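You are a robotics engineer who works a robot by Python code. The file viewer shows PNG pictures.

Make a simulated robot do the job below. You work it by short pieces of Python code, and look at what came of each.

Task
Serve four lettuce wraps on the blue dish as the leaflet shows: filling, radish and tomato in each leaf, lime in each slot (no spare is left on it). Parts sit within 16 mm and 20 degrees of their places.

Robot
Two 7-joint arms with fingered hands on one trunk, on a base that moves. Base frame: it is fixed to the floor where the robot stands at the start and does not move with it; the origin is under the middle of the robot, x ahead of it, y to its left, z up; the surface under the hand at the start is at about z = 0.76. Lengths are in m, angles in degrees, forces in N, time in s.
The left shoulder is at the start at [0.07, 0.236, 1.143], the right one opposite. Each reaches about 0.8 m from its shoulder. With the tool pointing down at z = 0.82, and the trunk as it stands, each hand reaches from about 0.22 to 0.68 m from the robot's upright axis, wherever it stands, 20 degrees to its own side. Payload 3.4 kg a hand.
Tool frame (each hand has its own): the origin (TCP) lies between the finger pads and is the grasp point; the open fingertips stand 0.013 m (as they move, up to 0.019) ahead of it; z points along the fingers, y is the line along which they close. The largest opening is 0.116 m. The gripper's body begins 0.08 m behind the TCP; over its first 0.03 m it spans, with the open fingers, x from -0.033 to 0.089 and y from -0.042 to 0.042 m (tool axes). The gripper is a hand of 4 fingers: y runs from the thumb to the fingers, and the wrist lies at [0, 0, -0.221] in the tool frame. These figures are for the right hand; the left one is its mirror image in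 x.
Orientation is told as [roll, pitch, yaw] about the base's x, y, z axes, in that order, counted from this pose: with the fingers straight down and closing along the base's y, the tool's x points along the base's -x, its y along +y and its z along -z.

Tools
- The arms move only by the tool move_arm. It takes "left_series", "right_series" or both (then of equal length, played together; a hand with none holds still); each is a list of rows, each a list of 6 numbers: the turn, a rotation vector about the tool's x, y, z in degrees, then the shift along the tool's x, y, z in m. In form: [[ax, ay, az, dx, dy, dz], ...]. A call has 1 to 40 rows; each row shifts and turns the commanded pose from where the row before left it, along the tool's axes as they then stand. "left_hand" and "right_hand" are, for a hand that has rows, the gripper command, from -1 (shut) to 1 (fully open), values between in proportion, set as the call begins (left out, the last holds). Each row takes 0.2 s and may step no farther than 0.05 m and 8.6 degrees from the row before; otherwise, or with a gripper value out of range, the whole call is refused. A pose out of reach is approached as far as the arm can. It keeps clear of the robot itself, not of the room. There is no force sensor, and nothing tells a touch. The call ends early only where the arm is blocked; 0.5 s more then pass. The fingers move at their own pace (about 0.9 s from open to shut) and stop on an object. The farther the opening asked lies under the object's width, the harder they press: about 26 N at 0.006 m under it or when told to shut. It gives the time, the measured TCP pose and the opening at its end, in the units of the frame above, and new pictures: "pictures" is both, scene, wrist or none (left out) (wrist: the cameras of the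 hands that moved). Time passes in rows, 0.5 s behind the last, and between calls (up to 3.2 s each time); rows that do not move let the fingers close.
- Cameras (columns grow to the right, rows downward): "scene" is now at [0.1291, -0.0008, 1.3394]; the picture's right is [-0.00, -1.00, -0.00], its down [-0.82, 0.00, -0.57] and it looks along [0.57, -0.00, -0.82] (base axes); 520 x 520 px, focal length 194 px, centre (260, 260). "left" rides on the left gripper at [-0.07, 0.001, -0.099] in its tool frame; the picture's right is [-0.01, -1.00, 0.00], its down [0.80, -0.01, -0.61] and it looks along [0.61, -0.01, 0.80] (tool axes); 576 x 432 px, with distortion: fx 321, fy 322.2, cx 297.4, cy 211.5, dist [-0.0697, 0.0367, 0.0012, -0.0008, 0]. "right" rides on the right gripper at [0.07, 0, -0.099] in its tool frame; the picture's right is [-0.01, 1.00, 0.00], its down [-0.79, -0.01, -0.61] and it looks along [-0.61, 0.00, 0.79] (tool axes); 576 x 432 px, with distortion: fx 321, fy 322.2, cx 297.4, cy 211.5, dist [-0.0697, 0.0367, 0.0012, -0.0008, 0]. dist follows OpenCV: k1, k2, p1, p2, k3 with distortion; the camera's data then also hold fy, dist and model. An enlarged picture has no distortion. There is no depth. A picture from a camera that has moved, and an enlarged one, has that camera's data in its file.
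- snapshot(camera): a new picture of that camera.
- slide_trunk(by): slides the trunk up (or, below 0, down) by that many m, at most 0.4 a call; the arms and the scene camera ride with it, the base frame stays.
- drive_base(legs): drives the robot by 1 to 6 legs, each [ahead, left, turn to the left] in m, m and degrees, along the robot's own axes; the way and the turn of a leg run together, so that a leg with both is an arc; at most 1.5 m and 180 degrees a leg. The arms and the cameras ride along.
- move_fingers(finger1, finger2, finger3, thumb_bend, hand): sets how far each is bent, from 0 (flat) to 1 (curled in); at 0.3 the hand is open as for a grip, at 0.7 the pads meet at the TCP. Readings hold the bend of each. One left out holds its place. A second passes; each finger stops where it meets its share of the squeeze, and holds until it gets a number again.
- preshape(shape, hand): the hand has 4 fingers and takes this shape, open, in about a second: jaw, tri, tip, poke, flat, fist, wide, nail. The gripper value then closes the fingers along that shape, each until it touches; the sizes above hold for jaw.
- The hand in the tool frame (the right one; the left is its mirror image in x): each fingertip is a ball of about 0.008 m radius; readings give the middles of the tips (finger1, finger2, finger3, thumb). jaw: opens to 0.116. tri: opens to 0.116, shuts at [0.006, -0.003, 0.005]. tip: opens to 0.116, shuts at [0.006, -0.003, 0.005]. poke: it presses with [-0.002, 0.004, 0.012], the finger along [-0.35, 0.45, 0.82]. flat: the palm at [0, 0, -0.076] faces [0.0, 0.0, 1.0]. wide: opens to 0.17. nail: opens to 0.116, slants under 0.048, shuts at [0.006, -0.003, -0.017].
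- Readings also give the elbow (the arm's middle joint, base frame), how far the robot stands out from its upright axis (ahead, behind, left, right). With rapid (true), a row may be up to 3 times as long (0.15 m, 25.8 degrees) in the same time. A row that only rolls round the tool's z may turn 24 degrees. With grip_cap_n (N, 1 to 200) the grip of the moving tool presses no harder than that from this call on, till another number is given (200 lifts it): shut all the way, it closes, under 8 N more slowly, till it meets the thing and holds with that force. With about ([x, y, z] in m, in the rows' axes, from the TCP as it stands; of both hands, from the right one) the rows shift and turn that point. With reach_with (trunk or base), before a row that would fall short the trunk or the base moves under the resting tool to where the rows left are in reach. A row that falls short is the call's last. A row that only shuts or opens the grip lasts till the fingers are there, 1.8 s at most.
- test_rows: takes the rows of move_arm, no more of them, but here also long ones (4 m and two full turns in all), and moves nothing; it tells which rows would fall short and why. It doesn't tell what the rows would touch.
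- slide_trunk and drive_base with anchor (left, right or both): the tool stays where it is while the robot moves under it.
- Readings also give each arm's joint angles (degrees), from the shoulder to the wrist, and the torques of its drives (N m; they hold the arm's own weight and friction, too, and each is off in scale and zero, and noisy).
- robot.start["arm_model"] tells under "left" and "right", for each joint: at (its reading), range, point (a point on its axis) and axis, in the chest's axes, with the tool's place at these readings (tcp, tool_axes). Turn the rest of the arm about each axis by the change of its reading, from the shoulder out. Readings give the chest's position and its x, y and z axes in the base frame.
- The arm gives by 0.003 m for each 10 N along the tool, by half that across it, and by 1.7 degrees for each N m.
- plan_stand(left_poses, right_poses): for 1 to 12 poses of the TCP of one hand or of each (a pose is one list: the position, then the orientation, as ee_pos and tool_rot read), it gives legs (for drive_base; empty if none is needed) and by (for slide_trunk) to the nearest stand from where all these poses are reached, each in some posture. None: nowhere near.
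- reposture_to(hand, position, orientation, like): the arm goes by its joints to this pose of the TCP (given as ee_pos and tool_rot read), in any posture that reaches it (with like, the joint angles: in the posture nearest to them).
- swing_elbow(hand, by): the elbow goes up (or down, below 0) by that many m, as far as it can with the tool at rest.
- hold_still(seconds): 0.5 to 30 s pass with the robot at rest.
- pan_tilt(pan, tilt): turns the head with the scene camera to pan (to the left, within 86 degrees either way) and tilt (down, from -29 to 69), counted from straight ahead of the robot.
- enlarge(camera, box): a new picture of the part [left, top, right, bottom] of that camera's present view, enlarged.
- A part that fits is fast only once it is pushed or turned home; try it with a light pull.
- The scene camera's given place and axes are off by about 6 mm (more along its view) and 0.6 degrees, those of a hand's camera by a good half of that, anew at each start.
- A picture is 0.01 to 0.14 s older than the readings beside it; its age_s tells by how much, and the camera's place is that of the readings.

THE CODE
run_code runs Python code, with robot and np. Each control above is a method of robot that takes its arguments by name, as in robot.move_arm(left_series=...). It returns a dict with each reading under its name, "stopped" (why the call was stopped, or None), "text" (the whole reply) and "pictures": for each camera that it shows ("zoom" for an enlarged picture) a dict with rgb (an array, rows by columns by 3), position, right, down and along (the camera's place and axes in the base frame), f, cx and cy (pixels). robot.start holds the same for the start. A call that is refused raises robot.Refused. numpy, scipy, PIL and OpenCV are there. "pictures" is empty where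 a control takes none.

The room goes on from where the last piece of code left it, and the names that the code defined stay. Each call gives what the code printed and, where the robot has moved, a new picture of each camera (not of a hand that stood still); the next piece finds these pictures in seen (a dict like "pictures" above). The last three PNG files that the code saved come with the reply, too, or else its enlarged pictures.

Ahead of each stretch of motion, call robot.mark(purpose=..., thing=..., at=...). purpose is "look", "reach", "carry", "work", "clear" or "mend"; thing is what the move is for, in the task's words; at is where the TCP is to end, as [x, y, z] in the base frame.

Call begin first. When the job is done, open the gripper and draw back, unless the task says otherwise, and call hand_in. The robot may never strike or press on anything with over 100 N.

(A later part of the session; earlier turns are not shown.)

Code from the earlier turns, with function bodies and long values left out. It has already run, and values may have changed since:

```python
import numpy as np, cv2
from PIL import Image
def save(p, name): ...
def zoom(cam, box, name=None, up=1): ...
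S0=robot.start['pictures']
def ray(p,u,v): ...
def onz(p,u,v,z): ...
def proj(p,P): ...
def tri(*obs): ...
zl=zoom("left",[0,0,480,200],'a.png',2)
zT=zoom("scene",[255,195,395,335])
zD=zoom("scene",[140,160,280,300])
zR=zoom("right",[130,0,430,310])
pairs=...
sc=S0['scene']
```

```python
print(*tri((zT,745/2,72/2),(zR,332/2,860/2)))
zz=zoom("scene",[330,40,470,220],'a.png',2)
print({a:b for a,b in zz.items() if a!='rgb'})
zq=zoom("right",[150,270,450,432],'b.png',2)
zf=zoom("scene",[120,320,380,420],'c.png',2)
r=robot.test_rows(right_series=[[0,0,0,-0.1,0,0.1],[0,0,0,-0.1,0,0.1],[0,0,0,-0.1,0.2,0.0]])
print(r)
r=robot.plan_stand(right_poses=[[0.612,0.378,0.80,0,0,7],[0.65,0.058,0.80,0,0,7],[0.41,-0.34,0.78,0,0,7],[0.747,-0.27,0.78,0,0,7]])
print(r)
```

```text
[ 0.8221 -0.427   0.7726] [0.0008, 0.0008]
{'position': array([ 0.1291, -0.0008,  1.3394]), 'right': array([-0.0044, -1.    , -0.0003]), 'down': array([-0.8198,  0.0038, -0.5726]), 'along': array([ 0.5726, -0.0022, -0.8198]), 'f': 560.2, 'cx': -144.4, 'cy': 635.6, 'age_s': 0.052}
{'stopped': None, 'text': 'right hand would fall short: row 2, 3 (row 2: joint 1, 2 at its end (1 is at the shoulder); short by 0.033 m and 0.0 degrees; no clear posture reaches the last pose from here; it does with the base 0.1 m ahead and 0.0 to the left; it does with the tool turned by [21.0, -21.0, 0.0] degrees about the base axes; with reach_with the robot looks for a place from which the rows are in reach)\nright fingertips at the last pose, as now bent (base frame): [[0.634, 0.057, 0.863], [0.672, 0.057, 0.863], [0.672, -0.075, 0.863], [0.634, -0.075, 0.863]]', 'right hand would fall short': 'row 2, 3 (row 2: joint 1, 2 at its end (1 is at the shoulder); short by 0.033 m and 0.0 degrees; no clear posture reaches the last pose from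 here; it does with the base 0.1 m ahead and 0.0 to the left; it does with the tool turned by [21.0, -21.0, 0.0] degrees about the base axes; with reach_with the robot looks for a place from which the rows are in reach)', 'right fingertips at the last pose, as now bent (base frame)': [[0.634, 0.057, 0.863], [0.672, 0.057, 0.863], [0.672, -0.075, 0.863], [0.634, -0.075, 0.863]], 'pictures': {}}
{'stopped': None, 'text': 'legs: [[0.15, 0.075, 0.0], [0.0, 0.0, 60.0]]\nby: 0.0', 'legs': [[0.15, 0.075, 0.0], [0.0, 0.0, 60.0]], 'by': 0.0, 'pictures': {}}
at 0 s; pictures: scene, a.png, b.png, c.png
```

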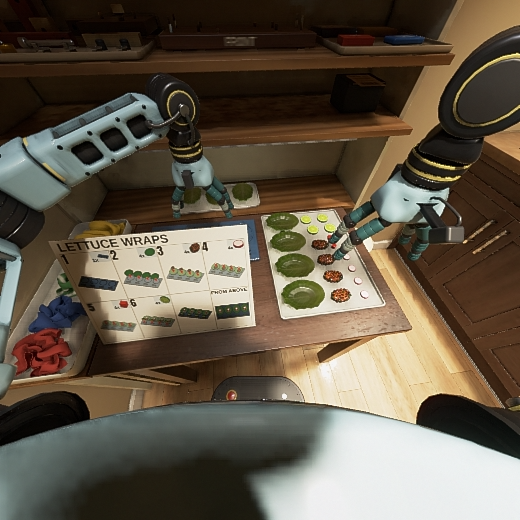

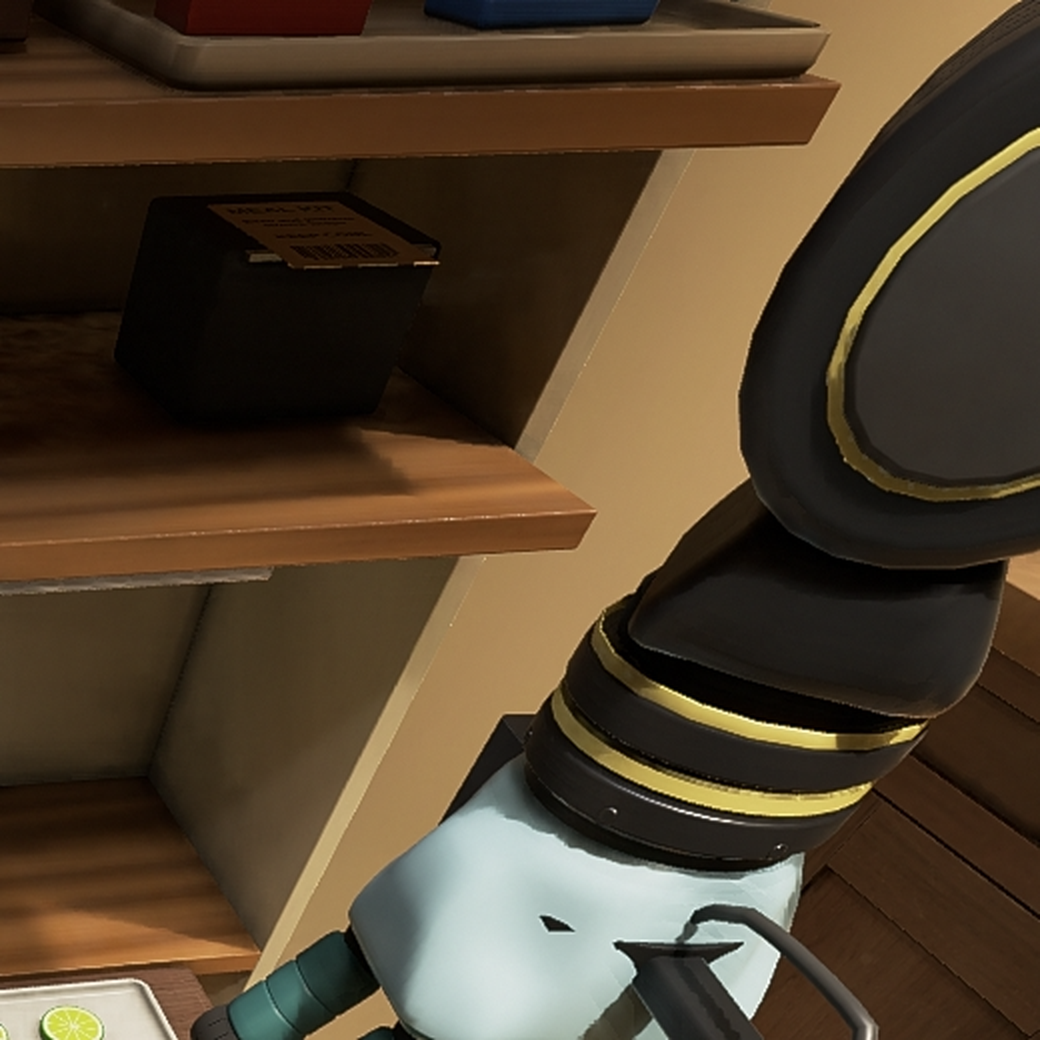

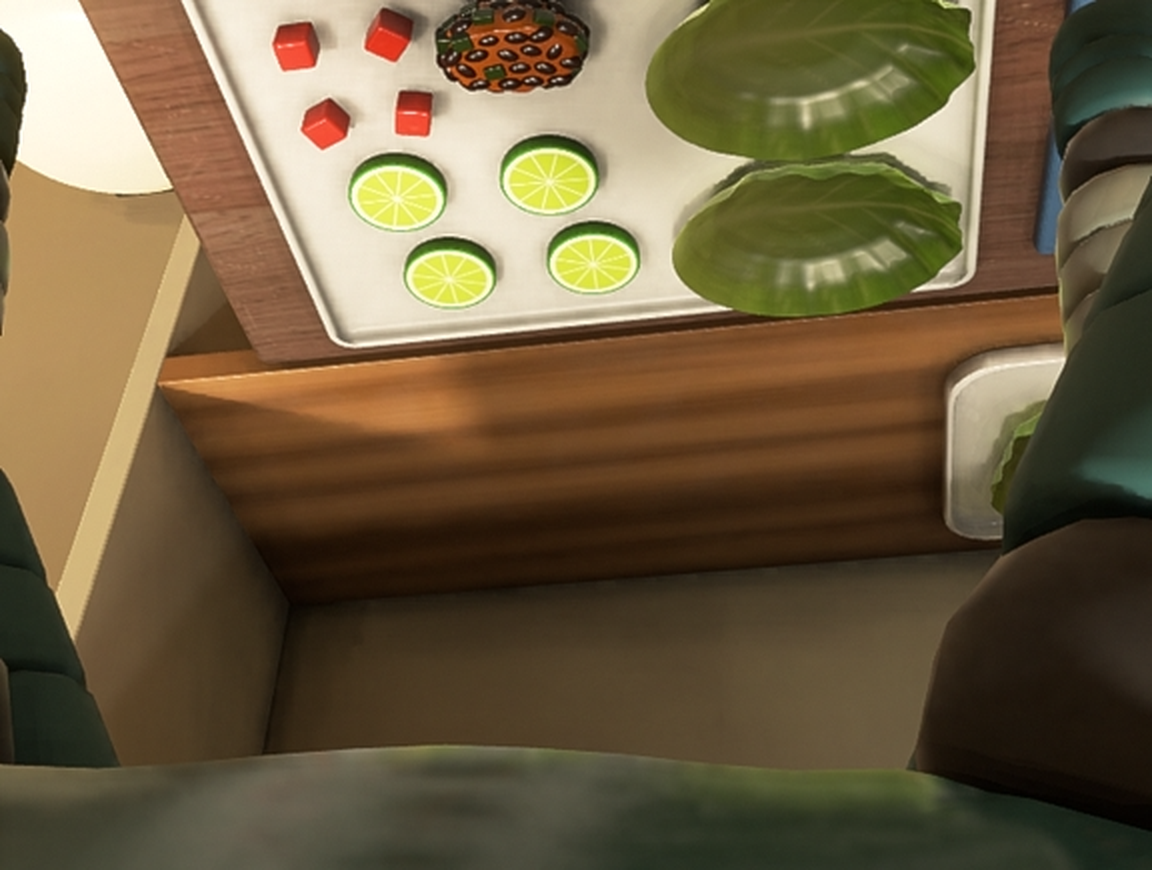

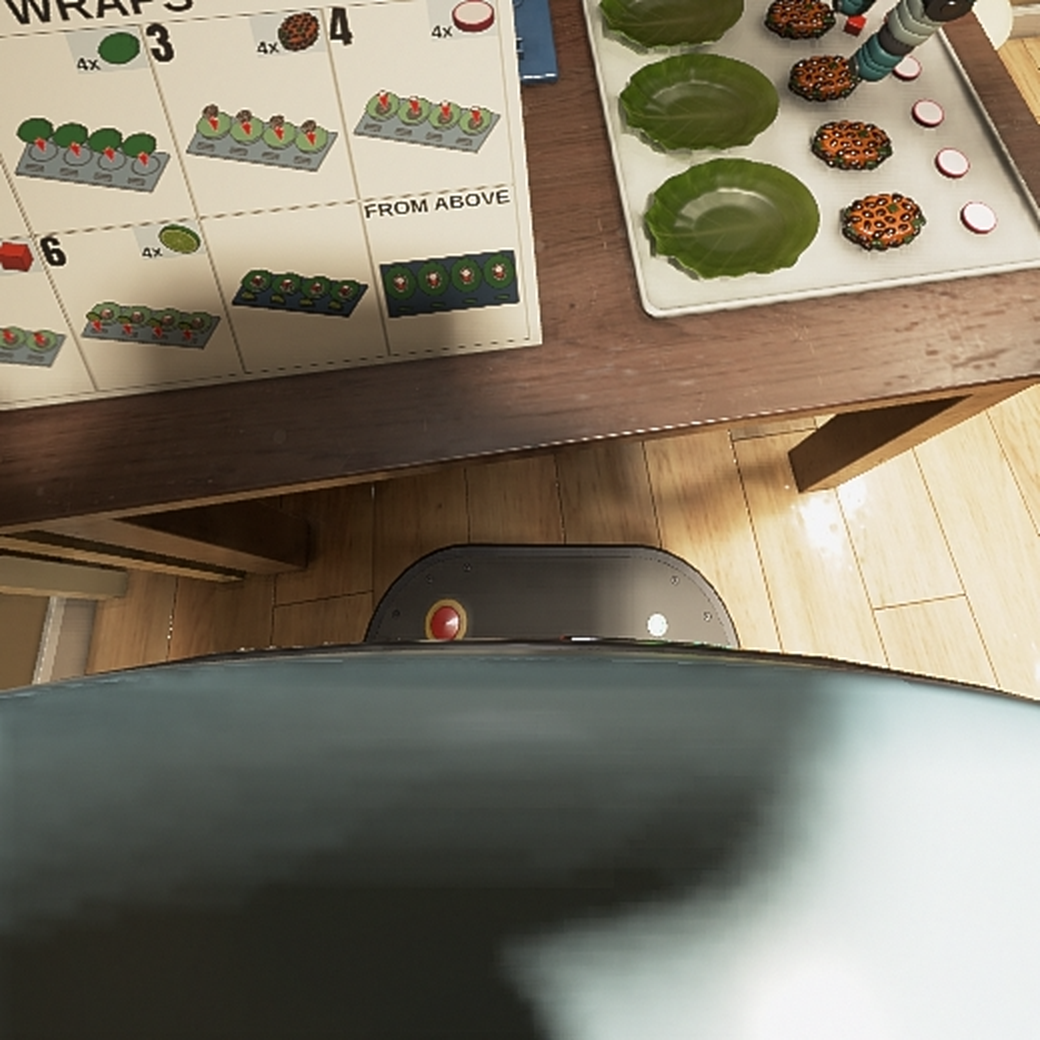

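```python
from scipy.spatial.transform import Rotation as Rot
from scipy.optimize import least_squares
TH=np.radians(7.0); Uv=np.array([np.cos(TH),np.sin(TH),0]); Vv=np.array([-np.sin(TH),np.cos(TH),0]); Zv=np.array([0,0,1.])
def uvz(P): P=np.asarray(P); return np.array([P@Uv,P@Vv,P[2]])
def xyz(u,v,z): return u*Uv+v*Vv+z*Zv
def onu(p,u,v,U):
    o,d=ray(p,u,v); return o+d*(U-o@Uv)/(d@Uv)
P,e=tri((zz,260/2,953/2),(zq,158/2,386/2)); print('bottom shelf corner',uvz(P),e)
P2,e=tri((zz,150/2,775/2),(zq,290/2,603/2)); print('bottom shelf back corner',uvz(P2),e)
for U in (0.764,0.78):
    J=onu(zz,515/2,447/2,U); print('junction',uvz(J))
    print('ear',uvz(onz(zz,595/2,512/2,J[2])))
    E=uvz(onz(zz,595/2,512/2,J[2]))
    print('ear low',uvz(onu(zz,578/2,548/2,E[0])))
    print('upper ear',uvz(onu(zz,839/2,83/2,E[0])),uvz(onu(zz,807/2,143/2,E[0])))
    print('mid left', uvz(onz(sc,600/3,420/3,J[2])), uvz(onz(sc,0/3,440/3,J[2])))
AM=robot.start['arm_model']
def fk(side,q):
    m=AM[side]; R=np.eye(3); t=np.zeros(3); pts=[];axs=[]
    for i in range(7):
        p=np.array(m['point'][i]); a=np.array(m['axis'][i],float); a/=np.linalg.norm(a)
        pts.append(R@p+t); axs.append(R@a)
        Ri=Rot.from_rotvec(a*np.radians(q[i]-m['at'][i])).as_matrix()
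        t=R@(p-Ri@p)+t; R=R@Ri
    return R@np.array(m['tcp'])+t, R@np.array(m['tool_axes']).T, np.array(pts), np.array(axs)
for s in('left','right'):
    p,R,pts,axs=fk(s,AM[s]['at']); print(np.linalg.norm(pts[3]-pts[1]),np.linalg.norm(pts[5]-pts[3]),np.linalg.norm(p-pts[5]))
    p,R,pts,axs=fk(s,[0]*7); print(p,R,pts,axs,sep='\n')
```

```text
bottom shelf corner [ 0.7495 -0.5133  0.7926] [0.0068, 0.0068]
bottom shelf back corner [ 0.9763 -0.507   0.7966] [0.004, 0.004]
junction [ 0.764  -0.5249  1.1036]
ear [ 0.6844 -0.5212  1.1036]
ear low [ 0.6844 -0.5232  1.0876]
upper ear [ 0.6844 -0.5204  1.2485] [ 0.6844 -0.5214  1.2322]
mid left [0.6906 0.07   1.1036] [0.7179 0.566  1.1036]
junction [ 0.78   -0.5377  1.0977]
ear [ 0.6984 -0.5339  1.0977]
ear low [ 0.6984 -0.5359  1.0813]
upper ear [ 0.6984 -0.5331  1.2463] [ 0.6984 -0.5341  1.2295]
mid left [0.7048 0.0722 1.0977] [0.7327 0.5806 1.0977]
0.2749964727046513 0.3048211442797235 0.22140185184410718
[ 0.0692  0.2361 -0.7982]
[[ 0.      1.      0.0028]
 [ 1.     -0.     -0.0005]
 [-0.0005  0.0028 -1.    ]]
[[ 0.067   0.1696  0.0002]
 [ 0.067   0.2365  0.0002]
 [ 0.0672  0.2365 -0.0819]
 [ 0.0965  0.2364 -0.2732]
 [ 0.0681  0.2364 -0.3704]
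 [ 0.0686  0.2362 -0.5768]
 [ 0.0688  0.2362 -0.6318]]
[[ 0.     -1.      0.0004]
 [ 1.      0.      0.0026]
 [-0.0027  0.0004  1.    ]
 [-0.     -1.      0.0004]
 [-0.0027  0.0005  1.    ]
 [ 0.0001 -1.      0.0005]
 [-0.0028  0.0005  1.    ]]
0.2749665616034066 0.30480572501185077 0.22150182843489125
[ 0.0692 -0.236  -0.798 ]
[[ 0.0001  1.      0.0027]
 [ 1.     -0.0001 -0.0004]
 [-0.0004  0.0027 -1.    ]]
[[ 0.067  -0.1688  0.0003]
 [ 0.067  -0.2357  0.0004]
 [ 0.0672 -0.2357 -0.0816]
 [ 0.0964 -0.2358 -0.273 ]
 [ 0.0681 -0.2358 -0.3702]
 [ 0.0686 -0.2359 -0.5765]
 [ 0.0687 -0.2359 -0.6315]]
[[ 0.     -1.      0.0004]
 [-1.     -0.     -0.0026]
 [ 0.0026 -0.0004 -1.    ]
 [-0.0001 -1.      0.0004]
 [ 0.0026 -0.0003 -1.    ]
 [-0.0001 -1.      0.0004]
 [ 0.0027 -0.0004 -1.    ]]
at 0 s; pictures: none, as the robot has not moved
```

```python
z1=zoom("scene",[276,268,332,324],'a.png',2)
z2=zoom("right",[300,180,430,310],'b.png',2)
z3=zoom("left",[460,0,576,200],'c.png',2)
for n,(u,v) in dict(tip=(195,735),base=(519,730),near=(360,848),far=(350,629)).items():
    print(n,uvz(onz(zT,u/2,v/2,0.785)))
```

```text
tip [ 0.3762 -0.1144  0.785 ]
base [ 0.3613 -0.2496  0.785 ]
near [ 0.3197 -0.1705  0.785 ]
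far [ 0.4173 -0.1913  0.785 ]
at 0 s; pictures: a.png, b.png, c.png
```

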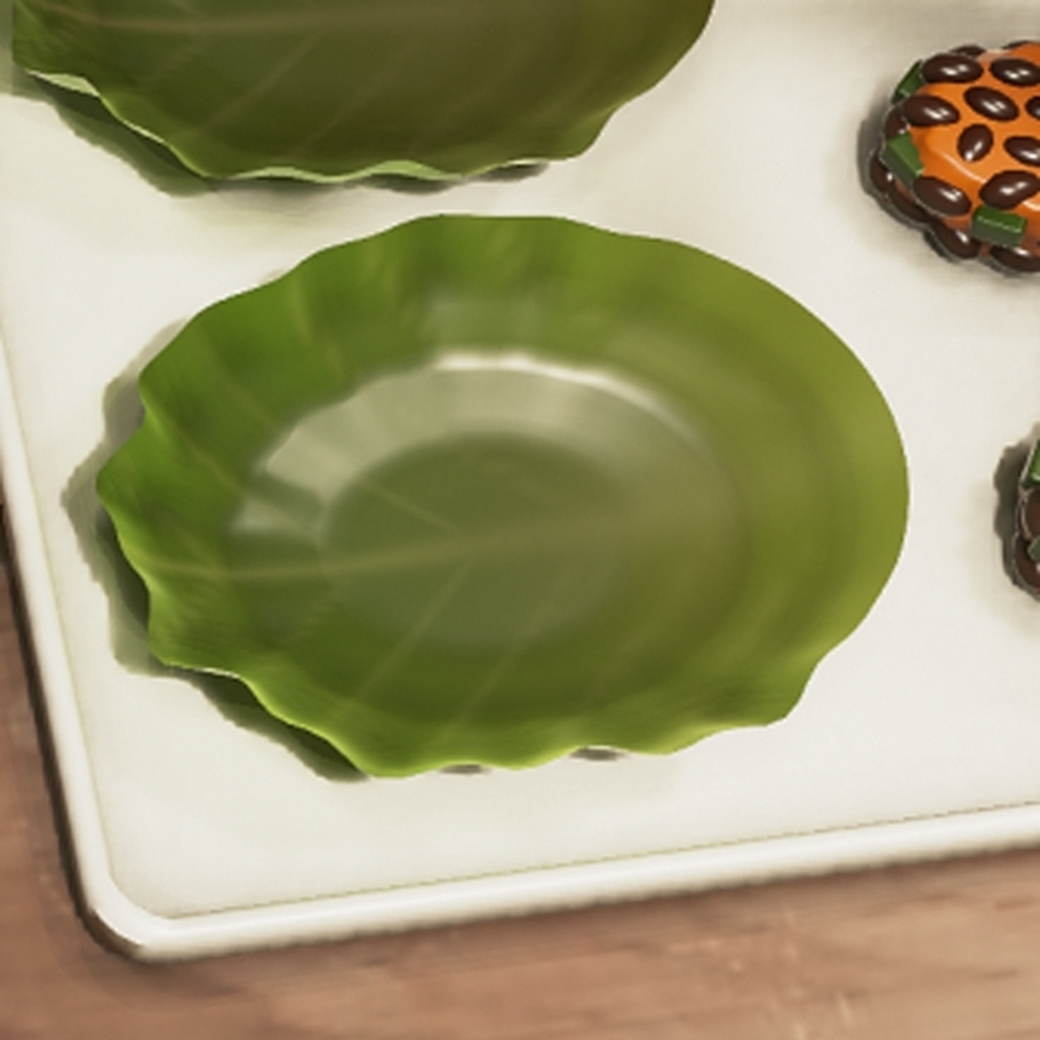

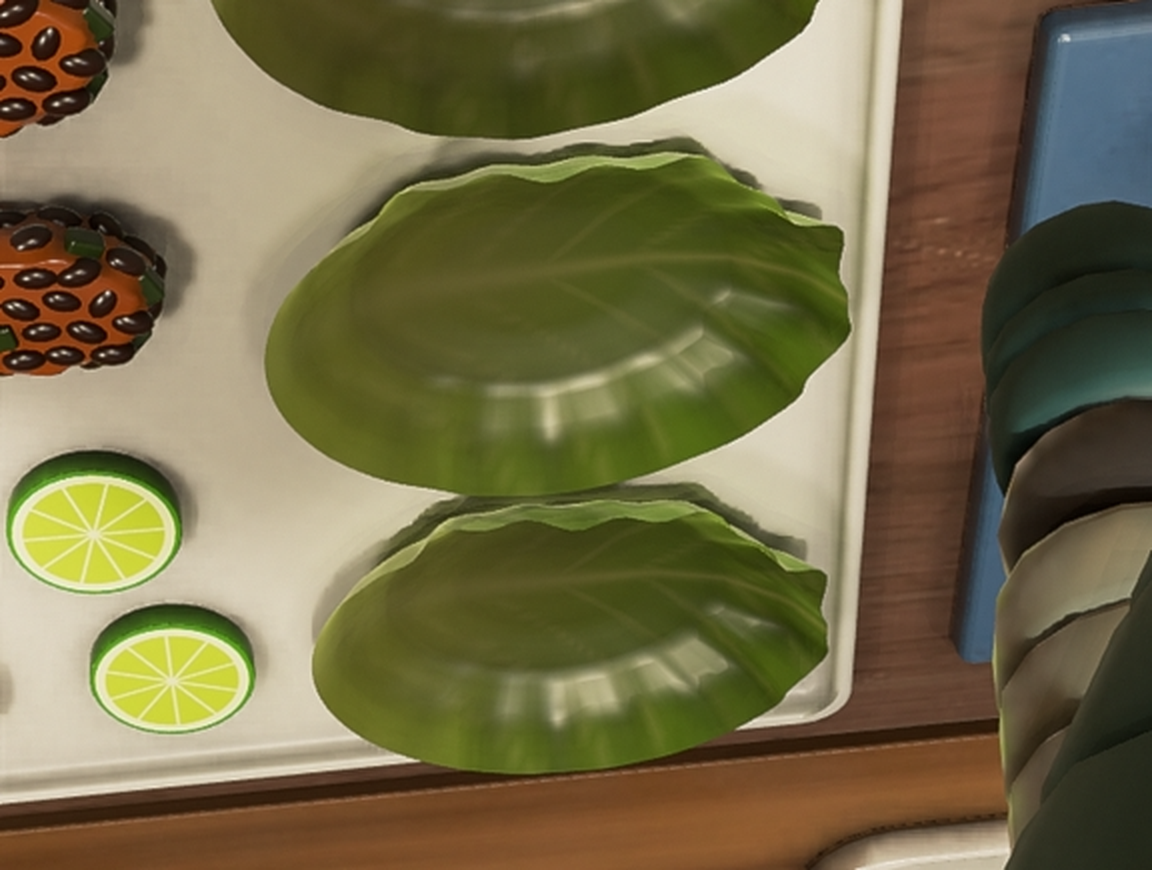

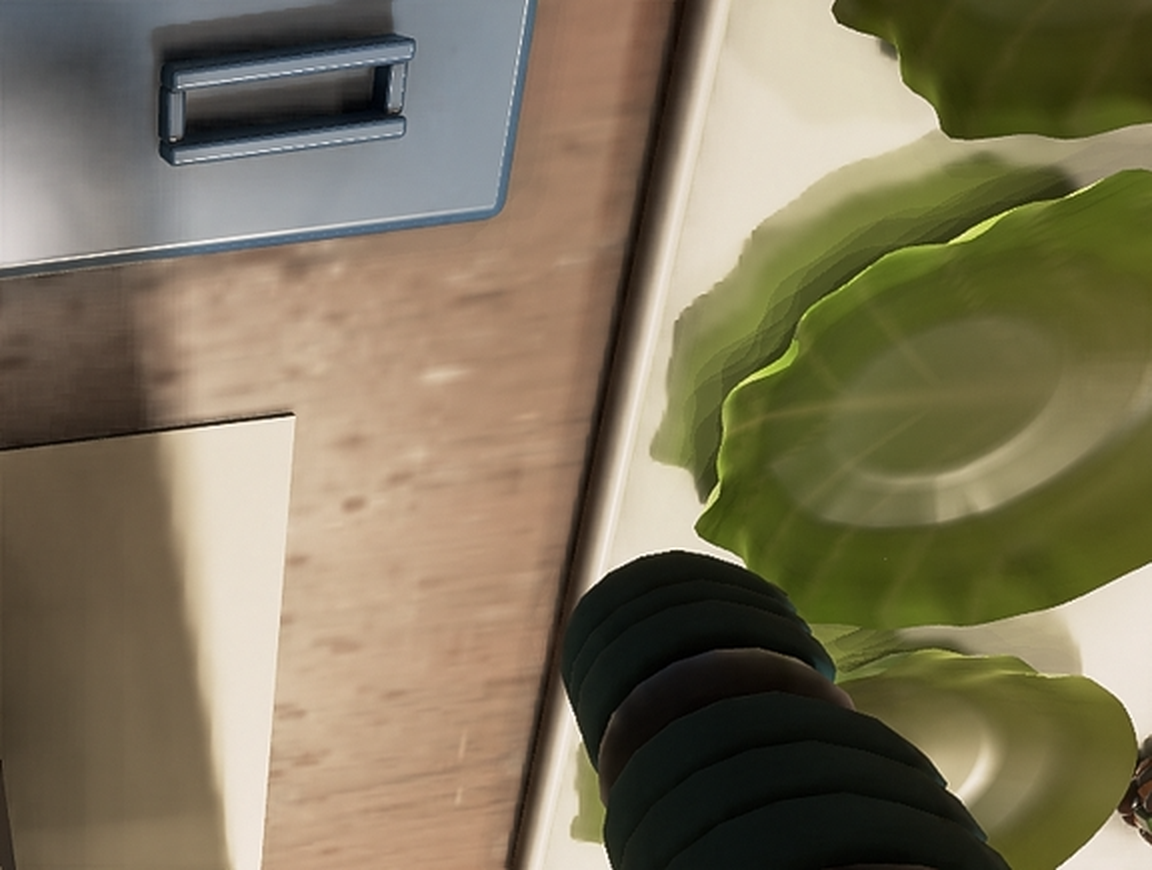

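```python
for u in (0.70,0.75,0.80,0.85,0.9):
    P=xyz(u,-0.2,0.85); Q=xyz(u,0.2,0.85)
    try:
        r=robot.plan_stand(right_poses=[[*P,0,0,7]],left_poses=[[*Q,0,0,7]]); print(u,r['text'])
    except Exception as e: print(u,e)
for tilt in (0,15,25):
    poses=[[*xyz(0.655,0.30,0.80),0,-tilt,7],[*xyz(0.655,-0.02,0.80),0,-tilt,7],[*xyz(0.37,-0.39,0.78),0,0,7],[*xyz(0.71,-0.36,0.78),0,-tilt,7]]
    r=robot.plan_stand(right_poses=poses); print(tilt,r['text'])
# overlay of the arm model on the scene picture
def chest_T(r): return np.array(r['chest position']), np.array(r['chest axes']).T
c,Rc=chest_T(robot.start)
im=np.ascontiguousarray(np.array(Image.fromarray(sc['rgb']).resize((1560,1560),Image.LANCZOS)))
def circ3(im,p,C,r,s=3,col=(255,0,0)):
    d=C-p['position']; D=np.linalg.norm(d); d/=D; a=np.cross(d,[0,0,1.]);a/=np.linalg.norm(a);b=np.cross(d,a)
    pts=[C+r*(np.cos(t)*a+np.sin(t)*b) for t in np.linspace(0,2*np.pi,40)]
    cv2.polylines(im,[(proj(p,pts)*s).astype(np.int32)],True,col,1)
def Rrpy(rpy): return Rot.from_euler('xyz',rpy,degrees=True).as_matrix()@np.diag([-1.,1,-1])
for s in('left','right'):
    p,R,pts,axs=fk(s,robot.start[s+'_joint angles']); pts=pts@Rc.T+c
    circ3(im,sc,pts[5],0.045); circ3(im,sc,pts[6],0.04); 
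    for t in (0.3,0.6): circ3(im,sc,pts[5]*(1-t)+pts[3]*t,0.04,col=(0,255,0))
    circ3(im,sc,pts[3],0.05,col=(0,255,0))
    Rt=Rrpy(robot.start[s+'_tool_rot'])
    for f in robot.start[s+'_fingertips']: circ3(im,sc,np.array(robot.start[s+'_ee_pos'])+Rt@np.array(f),0.008,col=(255,255,0))
Image.fromarray(im[:1000]).save('a.png')
```

```text
0.7 legs: [[0.15, 0.075, 0.0]]
by: 0.0
0.75 legs: None
by: None
0.8 legs: None
by: None
0.85 legs: None
by: None
0.9 legs: None
by: None
0 legs: [[0.15, 0.075, 0.0], [0.0, 0.0, 60.0]]
by: 0.0
15 legs: [[0.15, 0.075, 0.0], [0.0, 0.0, 60.0]]
by: 0.0
25 legs: [[0.075, 0.075, 0.0], [0.0, 0.0, 60.0]]
by: -0.1
at 0 s; pictures: scene, a.png
```

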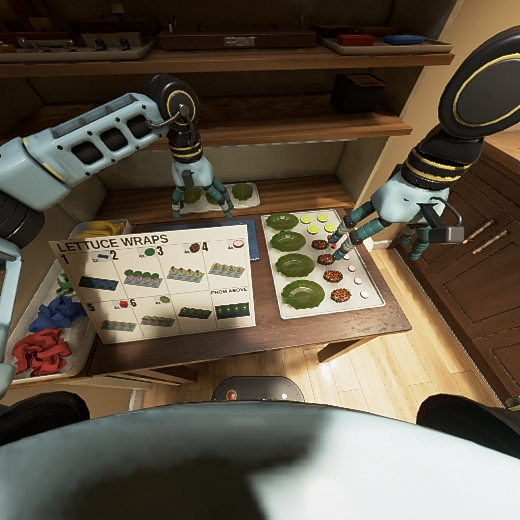

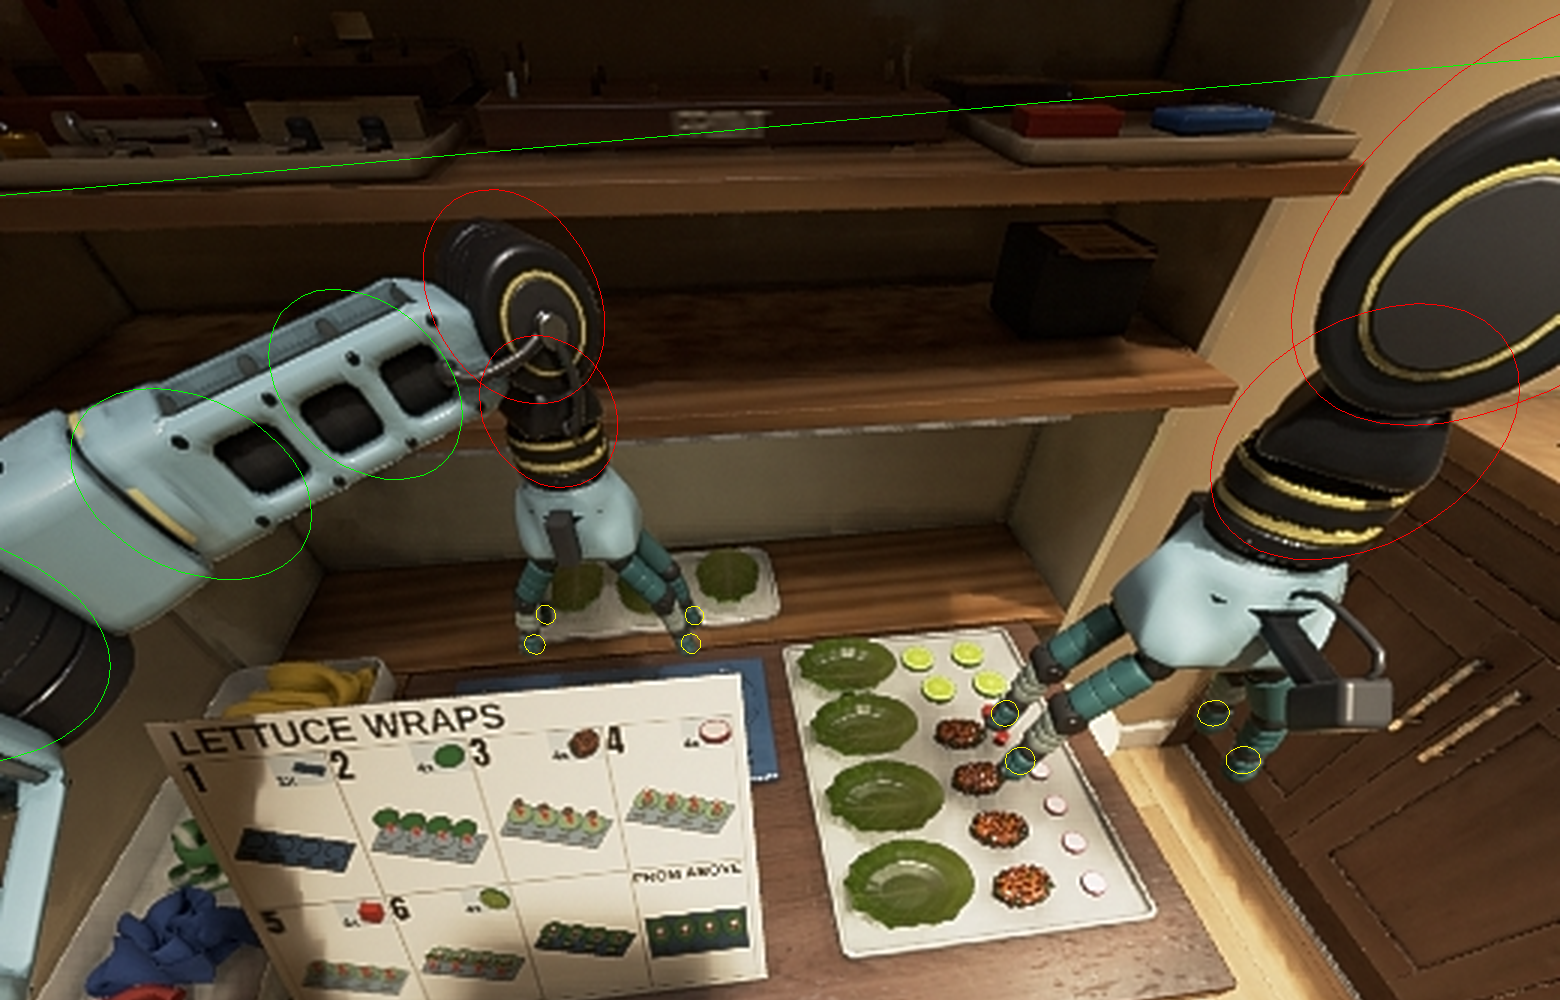

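```python
import warnings; warnings.filterwarnings('ignore')
# ideal right arm (chest frame)
SH=np.array([0.067,-0.2357,0.0004]); A0=np.array([0.0287,0,-0.2735]); B0=np.array([-0.0287,0,-0.3035]); LT=0.2215
RT0=np.array([[0,1,0],[1,0,0],[0,0,-1.]])
LIM=np.array(AM['right']['range'])
def Ry(a): c,s=np.cos(a),np.sin(a); return np.array([[c,0,s],[0,1,0],[-s,0,c]])
def Rx(a): c,s=np.cos(a),np.sin(a); return np.array([[1,0,0],[0,c,-s],[0,s,c]])
def Rz(a): c,s=np.cos(a),np.sin(a); return np.array([[c,-s,0],[s,c,0],[0,0,1]])
rad=np.radians; deg=np.degrees
def wrap(a): return (np.asarray(a)+180)%360-180
def unit(a): a=np.asarray(a,float); return a/np.linalg.norm(a)
def ik(p,R,sw):
    """p,R in chest frame; sw = swivel deg: 0 elbow down, 90 outward, 180 up. returns list of q, E, W"""
    W=p-R[:,2]*LT; d=W-SH; D=np.linalg.norm(d); a=np.linalg.norm(A0); b=np.linalg.norm(B0)
    if D>a+b-1e-4 or D<0.1: return [],None,W
    off=np.arctan2(0.0287,0.2735)+np.arctan2(0.0287,0.3035)
    q4=np.arccos((D*D-a*a-b*b)/(2*a*b))+off
    n=d/D; e1=unit(np.array([0,0,-1.])-n*(-n[2])); e2=np.cross(e1,n)
    if np.cross(np.array([0,0,-1.]),n)@e2<0: e2=-e2
    x=(a*a-b*b+D*D)/(2*D); h=np.sqrt(max(a*a-x*x,0))
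    E=SH+n*x+h*(np.cos(rad(sw))*e1+np.sin(rad(sw))*e2)
    R4=Ry(-q4); w0=A0+R4@B0
    def fr(u,v): u=unit(u); w=unit(np.cross(u,v)); return np.stack([u,w,np.cross(u,w)],1)
    Rs=fr(d,E-SH)@fr(w0,A0).T
    e=-Rot.from_matrix(Rs).as_euler('YXZ',degrees=True)
    Rw=(Rs@R4).T@R@RT0.T
    w=-Rot.from_matrix(Rw).as_euler('ZYZ',degrees=True)
    out=[]
    for s in (e,wrap([e[0]+180,180-e[1],e[2]+180])):
        for t in (w,wrap([w[0]+180,-w[1],w[2]+180])):
            out.append(np.array([*s,deg(q4),*t]))
    return out,E,W
p,R,pts,_=fk('right',AM['right']['at'])
for sw in range(100,160,10):
    qs,E,W=ik(p,R,sw); print(sw,E,np.round(qs[2],0))
print(pts[3])
```

```text
100 [ 0.1869 -0.4629  0.0985] [-48. 118.  74. 125. 118. -97. -27.]
110 [ 0.1671 -0.4539  0.1345] [-31. 122.  56. 125. 123. -89. -32.]
120 [ 0.1478 -0.4379  0.1684] [-19. 128.  42. 125. 129. -83. -37.]
130 [ 0.1296 -0.4154  0.1989] [-11. 136.  32. 125. 135. -76. -43.]
140 [ 0.113  -0.3871  0.2253] [ -5. 144.  25. 125. 143. -71. -49.]
150 [ 0.0986 -0.3539  0.2467] [ -1. 152.  19. 125. 151. -66. -57.]
[ 0.1471 -0.4371  0.1696]
at 0 s; pictures: none, as the robot has not moved
```

```python
ENV=dict(shelf_u=0.685,shelf_z=(1.078,1.108),shelf2_z=(1.225,1.33),lb=(0.297,0.76),lt=(0.453,1.022),lv=(-0.028,0.402))
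def d_box(P,lo,hi):
    q=np.maximum(np.maximum(np.array(lo)-P,P-np.array(hi)),0); return np.linalg.norm(q,axis=-1)
def d_leaflet(P):
    b=np.array(ENV['lb']);t=np.array(ENV['lt']);e=t-b;L=np.linalg.norm(e);e=e/L
    w=P[:,[0,2]]-b; s=np.clip(w@e,0,L); d2=np.linalg.norm(w-s[:,None]*e,axis=1)
    dv=np.maximum(np.maximum(ENV['lv'][0]-P[:,1],P[:,1]-ENV['lv'][1]),0)
    return np.hypot(d2,dv)
def d_shelf(P):
    return np.minimum(d_box(P,[ENV['shelf_u'],-0.53,ENV['shelf_z'][0]],[1.1,0.7,ENV['shelf_z'][1]]),d_box(P,[ENV['shelf_u'],-0.53,ENV['shelf2_z'][0]],[1.1,0.7,ENV['shelf2_z'][1]]))
def arm_spheres(S,E,W,p,R):
    P=[];r=[]
    for t in np.linspace(0,1,8): P.append(S+(E-S)*t); r.append(0.055)
    for t in np.linspace(0.1,1,10): P.append(E+(W-E)*t); r.append(0.052 if t<0.35 else 0.04)
    for zz_,rr in ((-0.19,0.035),(-0.16,0.035),(-0.13,0.042),(-0.10,0.048),(-0.06,0.04)): P.append(p+R[:,2]*zz_); r.append(rr)
    P.append(p+R@np.array([0.072,0,-0.098])); r.append(0.026)
    return np.array(P),np.array(r)
def clear(S,E,W,p,R):
    P,r=arm_spheres(S,E,W,p,R)
    return (d_leaflet(P)-r).min(),(d_shelf(P)-r).min()
def Rtool(yaw,tilt=0,az=0):
    """table-frame: tool down with yaw, then leaned so that it points toward azimuth az by tilt"""
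    ax=np.array([np.sin(rad(az)),-np.cos(rad(az)),0])
    return Rot.from_rotvec(ax*rad(tilt)).as_matrix()@Rz(rad(yaw))@np.diag([-1.,1,-1])
def eval_pose(st,p,R,sw):
    u0,v0,phi,h=st; C=np.array([u0,v0,h]); Rc=Rz(rad(phi))
    qs,E,W=ik(Rc.T@(p-C),Rc.T@R,sw)
    if not qs: return None
    return qs,clear(C+Rc@SH,C+Rc@E,C+Rc@W,p,R),C+Rc@E
def margin(q): return np.min(np.minimum(q-LIM[:,0],LIM[:,1]-q))
KEY={'leaf1':((0.37,-0.182,0.785),0),'leaf2':((0.478,-0.18,0.785),0),'leaf4':((0.69,-0.18,0.785),0),
'ring1':((0.665,-0.02,0.80),-90),'ring2':((0.665,0.086,0.80),-90),'ring3':((0.665,0.193,0.80),-90),'ring4':((0.665,0.30,0.80),-90),
'fill1':((0.365,-0.30,0.78),0),'rad1':((0.365,-0.385,0.76),0),'tom':((0.6,-0.37,0.77),0)}
def window(st,p,R,cmin=0.015,mm=5):
    ok=[]
    for sw in range(0,181,10):
        r=eval_pose(st,np.array(p),R,sw)
        if r is None: return 'unreach'
        q=r[0][0] 
        m14=np.min(np.minimum(q-LIM[:,0],LIM[:,1]-q)[[0,1,2,3,5]])
        ok.append('#' if (min(r[1])>cmin and m14>mm) else ('j' if m14<=mm else ('L' if r[1][0]<=cmin else 'S')))
    return ''.join(ok)
for st in [(0.15,0.05,30,1.143),(0.15,0.05,30,1.2),(0.15,0.05,40,1.2),(0.15,0.05,40,1.25),(0.13,0.05,50,1.2),(0.13,0.05,50,1.25)]:
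    print(st)
    for k,(p,y) in KEY.items(): 
        r=eval_pose(st,np.array(p),Rtool(y),70)
        print('  ',k.ljust(6),window(st,p,Rtool(y)), None if r is None else (np.round(r[0][0]),np.round(r[0][1][4:])))
```

```text
(0.15, 0.05, 30, 1.143)
   leaf1  jjjjjjjjjjjjjjjjjjj (array([-81., -12.,  29., 161.,  27., -81., -81.]), array([-153.,   81.,   99.]))
   leaf2  jjjjjjjjjjjjjjjjjjj (array([-66.,  30.,  38., 149.,  46., -89., -52.]), array([-134.,   89.,  128.]))
   leaf4  jjjj#######jjjjjjjj (array([-21.,  61.,  16., 106.,  62., -91., -54.]), array([-118.,   91.,  126.]))
   ring1  jjjjj######Sjjjjjjj (array([ 23.,  61., -33., 111.,  63., -93.,  64.]), array([-117.,   93., -116.]))
   ring2  jjjj######SSSjjjjjj (array([ 49.,  48., -60., 100.,  64., -92.,  75.]), array([-116.,   92., -105.]))
   ring3  jjjLL#####SSSSjjjjj (array([ 62.,  28., -71.,  81.,  65., -90.,  78.]), array([-115.,   90., -102.]))
   ring4  LLLLLLLL#####SSjjjj (array([ 70.,   3., -76.,  46.,  67., -85.,  72.]), array([-113.,   85., -108.]))
   fill1  jjjjjjjjjjjjjjjjjjj (array([ -66.,  -20.,   62.,  145.,   48.,  -89., -109.]), array([-132.,   89.,   71.]))
   rad1   jjjj###jjjjjjjjjjjj (array([ -62.,  -10.,   71.,  126.,   54.,  -89., -118.]), array([-126.,   89.,   62.]))
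   tom    jjjj####jjjjjjjjjj# (array([-52.,  39.,  55., 104.,  60., -89., -87.]), array([-120.,   89.,   93.]))
(0.15, 0.05, 30, 1.2)
   leaf1  jjjjjjjjjjjjjjjjjjj (array([-76., -10.,  23., 150.,  21., -75., -81.]), array([-159.,   75.,   99.]))
   leaf2  jjjjjjjjjjjjjjjjjjj (array([-63.,  29.,  27., 140.,  38., -82., -53.]), array([-142.,   82.,  127.]))
   leaf4  ###########Sjjjjjjj (array([-17.,  57.,   7., 100.,  57., -84., -56.]), array([-123.,   84.,  124.]))
   ring1  jj########SSSjjjjjj (array([ 19.,  58., -36., 105.,  57., -86.,  62.]), array([-123.,   86., -118.]))
   ring2  LL#######SSSSjjjjjj (array([ 45.,  45., -62.,  94.,  59., -86.,  72.]), array([-121.,   86., -108.]))
   ring3  LLLLL####SSSSSjjjjj (array([ 58.,  26., -73.,  74.,  62., -84.,  76.]), array([-118.,   84., -104.]))
   ring4  LLLL##########jjjjj (array([ 67.,  -3., -78.,  33.,  66., -78.,  66.]), array([-114.,   78., -114.]))
   fill1  jjjjjjjjjjjjjjjjjjj (array([ -63.,  -19.,   54.,  136.,   40.,  -82., -111.]), array([-140.,   82.,   69.]))
   rad1   ########jjjjjjjjjjj (array([ -58.,  -10.,   64.,  118.,   47.,  -82., -121.]), array([-133.,   82.,   59.]))
   tom    #########jjjjjjjj## (array([-47.,  38.,  46.,  97.,  56., -82., -90.]), array([-124.,   82.,   90.]))
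(0.15, 0.05, 40, 1.2)
   leaf1  jjjjjjjjjjjjjjjjjjj (array([ -68.,  -42.,   41.,  148.,   25.,  -77., -108.]), array([-155.,   77.,   72.]))
   leaf2  jjjjjjjjjjjjjjjjjjj (array([-67.,   6.,  37., 141.,  37., -81., -68.]), array([-143.,   81.,  112.]))
   leaf4  ##########jjjjjSjjj (array([-40.,  47.,  33., 104.,  56., -85., -60.]), array([-124.,   85.,  120.]))
   ring1  jjj#######SSjjjjjjj (array([-15.,  59.,  -2., 113.,  55., -87.,  61.]), array([-125.,   87., -119.]))
   ring2  jj#######SSSSjjjjjj (array([ 24.,  56., -41., 104.,  57., -86.,  74.]), array([-123.,   86., -106.]))
   ring3  LLLLL###SSSSSSjjjjj (array([ 48.,  42., -64.,  88.,  60., -85.,  80.]), array([-120.,   85., -100.]))
   ring4  LLLLL###SSSSSSjjjjj (array([ 61.,  20., -73.,  60.,  63., -82.,  78.]), array([-117.,   82., -102.]))
   fill1  jjjjjjjjjjjjjjjjjjj (array([ -58.,  -31.,   69.,  131.,   44.,  -83., -121.]), array([-136.,   83.,   59.]))
   rad1   L###jjjjjjjjjjjjjjj (array([ -56.,  -19.,   76.,  112.,   50.,  -82., -129.]), array([-130.,   82.,   51.]))
   tom    #########jjjjjjjjjj (array([-53.,  26.,  59.,  96.,  56., -82., -97.]), array([-124.,   82.,   83.]))
(0.15, 0.05, 40, 1.25)
   leaf1  jjjjjjjjjjjjjjjjjjj (array([ -62.,  -39.,   40.,  138.,   21.,  -72., -108.]), array([-159.,   72.,   72.]))
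   leaf2  jjjj###jjjjjjjjjj## (array([-63.,   6.,  31., 132.,  32., -75., -69.]), array([-148.,   75.,  111.]))
   leaf4  ##########SSjjjjjjj (array([-35.,  45.,  25.,  97.,  52., -78., -62.]), array([-128.,   78.,  118.]))
   ring1  LL#######SSSSjjjjjj (array([-12.,  56.,  -9., 106.,  51., -80.,  59.]), array([-129.,   80., -121.]))
   ring2  LLL#####SSSSSjjjjjj (array([ 22.,  53., -44.,  98.,  53., -80.,  72.]), array([-127.,   80., -108.]))
   ring3  LLLL####SSSSSSjjjjj (array([ 45.,  38., -65.,  80.,  57., -79.,  78.]), array([-123.,   79., -102.]))
   ring4  LLL#####SSSSSSjjjjj (array([ 58.,  15., -74.,  50.,  62., -75.,  74.]), array([-118.,   75., -106.]))
   fill1  jjjjjjjjjjjjjjjjjjj (array([ -54.,  -29.,   65.,  123.,   39.,  -77., -123.]), array([-141.,   77.,   57.]))
   rad1   ####jjj##jjjjjjjjjj (array([ -52.,  -17.,   72.,  104.,   46.,  -75., -131.]), array([-134.,   75.,   49.]))
   tom    #########jjjjjjjjjj (array([-49.,  26.,  53.,  88.,  53., -76., -99.]), array([-127.,   76.,   81.]))
(0.13, 0.05, 50, 1.2)
   leaf1  jjjjjjjjjjjjjjjjjjj (array([ -58.,  -49.,   60.,  144.,   33.,  -80., -113.]), array([-147.,   80.,   67.]))
   leaf2  jjjjjj#jjjjjjjjjjjj (array([-65.,  -9.,  49., 137.,  40., -83., -79.]), array([-140.,   83.,  101.]))
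   leaf4  L########jjjjjjjjSS (array([-49.,  38.,  48., 102.,  56., -84., -67.]), array([-124.,   84.,  113.]))
   ring1  jjj#######jjjjjjjjj (array([-38.,  51.,  25., 115.,  55., -87.,  55.]), array([-125.,   87., -125.]))
   ring2  jjj######SSSjjjjjjj (array([ -6.,  60.,  -9., 109.,  56., -86.,  70.]), array([-124.,   86., -110.]))
   ring3  jLLLL###SSSSSjjjjjj (array([ 32.,  54., -46.,  95.,  59., -86.,  79.]), array([-121.,   86., -101.]))
   ring4  LLLLL###SSSSSSjjjjj (array([ 54.,  37., -64.,  72.,  62., -83.,  80.]), array([-118.,   83., -100.]))
   fill1  L#jjjjjjjjjjjjjjjjj (array([ -54.,  -34.,   80.,  125.,   48.,  -84., -124.]), array([-132.,   84.,   56.]))
   rad1   L####jjjjjjjjjjjjjj (array([ -54.,  -21.,   85.,  104.,   53.,  -82., -132.]), array([-127.,   82.,   48.]))
   tom    ########jjjjjjjjjjj (array([ -55.,   20.,   68.,   88.,   57.,  -82., -103.]), array([-123.,   82.,   77.]))
(0.13, 0.05, 50, 1.25)
   leaf1  jjjjjjjjjjjjjjjjjjj (array([ -53.,  -46.,   58.,  134.,   28.,  -74., -114.]), array([-152.,   74.,   66.]))
   leaf2  jjjjjj#jjjjjjjjjjjj (array([-61.,  -8.,  44., 129.,  35., -76., -80.]), array([-145.,   76.,  100.]))
   leaf4  L#########jjjjjjjSS (array([-44.,  37.,  41.,  94.,  53., -78., -69.]), array([-127.,   78.,  111.]))
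   ring1  LL########SSjjjjjjj (array([-34.,  49.,  17., 108.,  50., -80.,  53.]), array([-130.,   80., -127.]))
   ring2  LLLL#####SSSSjjjjjj (array([ -4.,  56., -15., 102.,  52., -80.,  68.]), array([-128.,   80., -112.]))
   ring3  LLLLL###SSSSSSjjjjj (array([ 30.,  50., -48.,  88.,  56., -79.,  77.]), array([-124.,   79., -103.]))
   ring4  LLLL####SSSSSSjjjjj (array([ 51.,  32., -65.,  63.,  60., -77.,  77.]), array([-120.,   77., -103.]))
   fill1  L#jjjjjjjjjjjjjjjjj (array([ -50.,  -32.,   77.,  117.,   43.,  -77., -126.]), array([-137.,   77.,   54.]))
   rad1   #####jjj#jjjjjjjjjj (array([ -50.,  -19.,   82.,   96.,   49.,  -75., -135.]), array([-131.,   75.,   45.]))
   tom    #########jjjjjjjjjj (array([ -51.,   21.,   63.,   80.,   55.,  -75., -106.]), array([-125.,   75.,   74.]))
at 0 s; pictures: none, as the robot has not moved
```

```python
def win(st,p,R,cmin=0.015,mm=6,step=10):
    n=[]
    for sw in range(-180,180,step):
        r=eval_pose(st,np.array(p),R,sw)
        if r is None: return []
        q=r[0][0]
        m14=np.min(np.minimum(q-LIM[:,0],LIM[:,1]-q)[[0,1,2,3,5]])
        if min(r[1])>cmin and m14>mm and q[3]>22 and q[1]>0: n.append(sw)
    return n
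K2={'leaf1':((0.37,-0.182,0.785),Rtool(0,12,180)),'leaf2':((0.478,-0.18,0.785),Rtool(0,8,180)),'leaf4':((0.69,-0.18,0.785),Rtool(0)),
'ring1':((0.665,-0.02,0.80),Rtool(-90)),'ring2':((0.665,0.086,0.80),Rtool(-90)),'ring3':((0.665,0.193,0.80),Rtool(-90,8,90)),'ring4':((0.665,0.30,0.80),Rtool(-90,12,90)),
'fill1':((0.365,-0.30,0.78),Rtool(0,12,180)),'rad1':((0.365,-0.385,0.76),Rtool(0)),'tom':((0.6,-0.37,0.77),Rtool(0))}
import itertools,time
t=time.time();res=[]
for st in itertools.product((0.06,0.10,0.14),(0.0,0.06),(10,20,30,40),(1.17,1.22,1.27,1.32)):
    if win(st,*K2['ring4'],step=30)==[]: continue
    w=[len(win(st,*K2[k])) for k in K2]
    res.append((min(w),sum(w),st,w))
res.sort(reverse=True)
print(time.time()-t,list(K2))
for r in res[:15]: print(r)
```

```text
6.282544136047363 ['leaf1', 'leaf2', 'leaf4', 'ring1', 'ring2', 'ring3', 'ring4', 'fill1', 'rad1', 'tom']
(4, 102, (0.06, 0.06, 40, 1.22), [4, 11, 14, 9, 6, 5, 8, 10, 7, 28])
(3, 102, (0.1, 0.06, 30, 1.22), [3, 7, 13, 10, 6, 5, 8, 12, 12, 26])
(3, 88, (0.1, 0.06, 40, 1.22), [3, 9, 13, 9, 6, 5, 5, 9, 4, 25])
(1, 89, (0.1, 0.06, 40, 1.32), [2, 8, 14, 7, 4, 6, 13, 1, 7, 27])
(1, 74, (0.14, 0.06, 30, 1.27), [1, 7, 11, 8, 6, 5, 8, 3, 2, 23])
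(1, 71, (0.1, 0.06, 40, 1.27), [1, 7, 13, 8, 5, 4, 7, 2, 3, 21])
(1, 69, (0.14, 0.06, 40, 1.32), [2, 5, 10, 7, 5, 5, 7, 1, 4, 23])
(1, 59, (0.14, 0.06, 40, 1.27), [1, 4, 10, 7, 5, 4, 4, 2, 1, 21])
(0, 93, (0.06, 0.06, 40, 1.17), [0, 12, 13, 9, 7, 5, 6, 8, 9, 24])
(0, 88, (0.1, 0.06, 30, 1.17), [0, 5, 10, 7, 8, 5, 6, 10, 11, 26])
(0, 87, (0.14, 0.06, 30, 1.22), [0, 5, 11, 9, 6, 5, 6, 10, 8, 27])
(0, 85, (0.1, 0.0, 40, 1.22), [0, 6, 12, 9, 7, 6, 10, 5, 4, 26])
(0, 81, (0.1, 0.06, 40, 1.17), [0, 11, 8, 7, 6, 4, 4, 8, 10, 23])
(0, 78, (0.14, 0.06, 30, 1.17), [0, 4, 8, 7, 6, 6, 4, 9, 12, 22])
(0, 73, (0.1, 0.0, 40, 1.17), [0, 6, 8, 7, 7, 6, 7, 0, 11, 21])
at 0 s; pictures: none, as the robot has not moved
```

```python
for n,(u,v) in dict(Lleg_inner_front=(305,570),Lleg_inner_back=(308,520),Lleg_outer_front=(243,578),Rleg_if=(800,490),Rleg_ib=(789,452),side=(125,595),wall=(88,670)).items():
    print(n,uvz(onz(zf,u/2,v/2,0.0)))
for zb in (0.15,0.25,0.35):
    print(zb,[onz(zf,u/2,v/2,zb)[:2] for u,v in ((445,546),(645,545),(365,640),(737,645))])
res=[]
for st in itertools.product((0.02,0.05,0.08,0.11),(0.06,0.10,0.14),(20,30,40,50),(1.19,1.22,1.25,1.28)):
    if win(st,*K2['ring4'],step=30)==[]: continue
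    w=[len(win(st,*K2[k])) for k in K2]
    res.append((min(w),sum(w),st,w))
res.sort(reverse=True)
for r in res[:20]: print(r)
```

```text
Lleg_inner_front [0.2366 0.3459 0.    ]
Lleg_inner_back [0.3009 0.3453 0.    ]
Lleg_outer_front [0.238  0.4348 0.    ]
Rleg_if [ 0.2463 -0.4033  0.    ]
Rleg_ib [ 0.3003 -0.4022  0.    ]
side [0.2384 0.6011 0.    ]
wall [0.1561 0.635  0.    ]
0.15 [array([0.2116, 0.1508]), array([ 0.2115, -0.1128]), array([0.1115, 0.2422]), array([ 0.1045, -0.2197])]
0.25 [array([0.2046, 0.1381]), array([ 0.2046, -0.1034]), array([0.113 , 0.2218]), array([ 0.1066, -0.2013])]
0.35 [array([0.1977, 0.1253]), array([ 0.1977, -0.094 ]), array([0.1145, 0.2014]), array([ 0.1086, -0.1829])]
(6, 118, (0.05, 0.1, 30, 1.19), [7, 7, 16, 10, 6, 6, 7, 12, 21, 26])
(6, 117, (0.02, 0.1, 50, 1.25), [6, 17, 15, 11, 6, 6, 8, 8, 12, 28])
(5, 136, (0.05, 0.14, 30, 1.25), [8, 13, 18, 8, 5, 6, 11, 19, 20, 28])
(5, 135, (0.02, 0.1, 40, 1.22), [12, 15, 17, 10, 5, 5, 9, 14, 20, 28])
(5, 133, (0.02, 0.14, 30, 1.19), [11, 11, 19, 9, 6, 5, 7, 14, 23, 28])
(5, 132, (0.05, 0.14, 30, 1.22), [11, 12, 17, 9, 5, 5, 7, 14, 24, 28])
(5, 125, (0.05, 0.14, 30, 1.19), [13, 12, 15, 9, 5, 5, 6, 12, 21, 27])
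(5, 124, (0.02, 0.1, 40, 1.19), [11, 14, 15, 11, 5, 6, 6, 11, 20, 25])
(5, 121, (0.08, 0.14, 30, 1.19), [11, 14, 15, 9, 5, 5, 6, 12, 19, 25])
(5, 120, (0.02, 0.14, 40, 1.19), [10, 12, 15, 9, 5, 5, 6, 11, 19, 28])
(5, 118, (0.05, 0.1, 40, 1.19), [9, 13, 14, 9, 5, 5, 6, 11, 18, 28])
(5, 117, (0.08, 0.1, 30, 1.19), [8, 8, 15, 10, 6, 5, 7, 12, 19, 27])
(5, 115, (0.11, 0.14, 20, 1.25), [6, 10, 12, 8, 5, 5, 7, 13, 22, 27])
(5, 115, (0.11, 0.14, 20, 1.22), [5, 6, 13, 9, 5, 5, 7, 15, 23, 27])
(5, 114, (0.05, 0.1, 40, 1.22), [10, 16, 14, 8, 5, 5, 7, 11, 14, 24])
(5, 113, (0.05, 0.06, 40, 1.19), [10, 12, 14, 10, 6, 5, 6, 9, 13, 28])
(5, 111, (0.11, 0.14, 20, 1.19), [6, 5, 13, 9, 6, 5, 6, 13, 21, 27])
(5, 104, (0.05, 0.06, 40, 1.22), [5, 10, 14, 10, 6, 5, 8, 11, 9, 26])
(5, 104, (0.02, 0.06, 50, 1.22), [8, 14, 15, 11, 6, 5, 7, 10, 6, 22])
(5, 103, (0.02, 0.06, 50, 1.19), [8, 12, 12, 12, 7, 5, 6, 8, 8, 25])
at 0 s; pictures: none, as the robot has not moved
```

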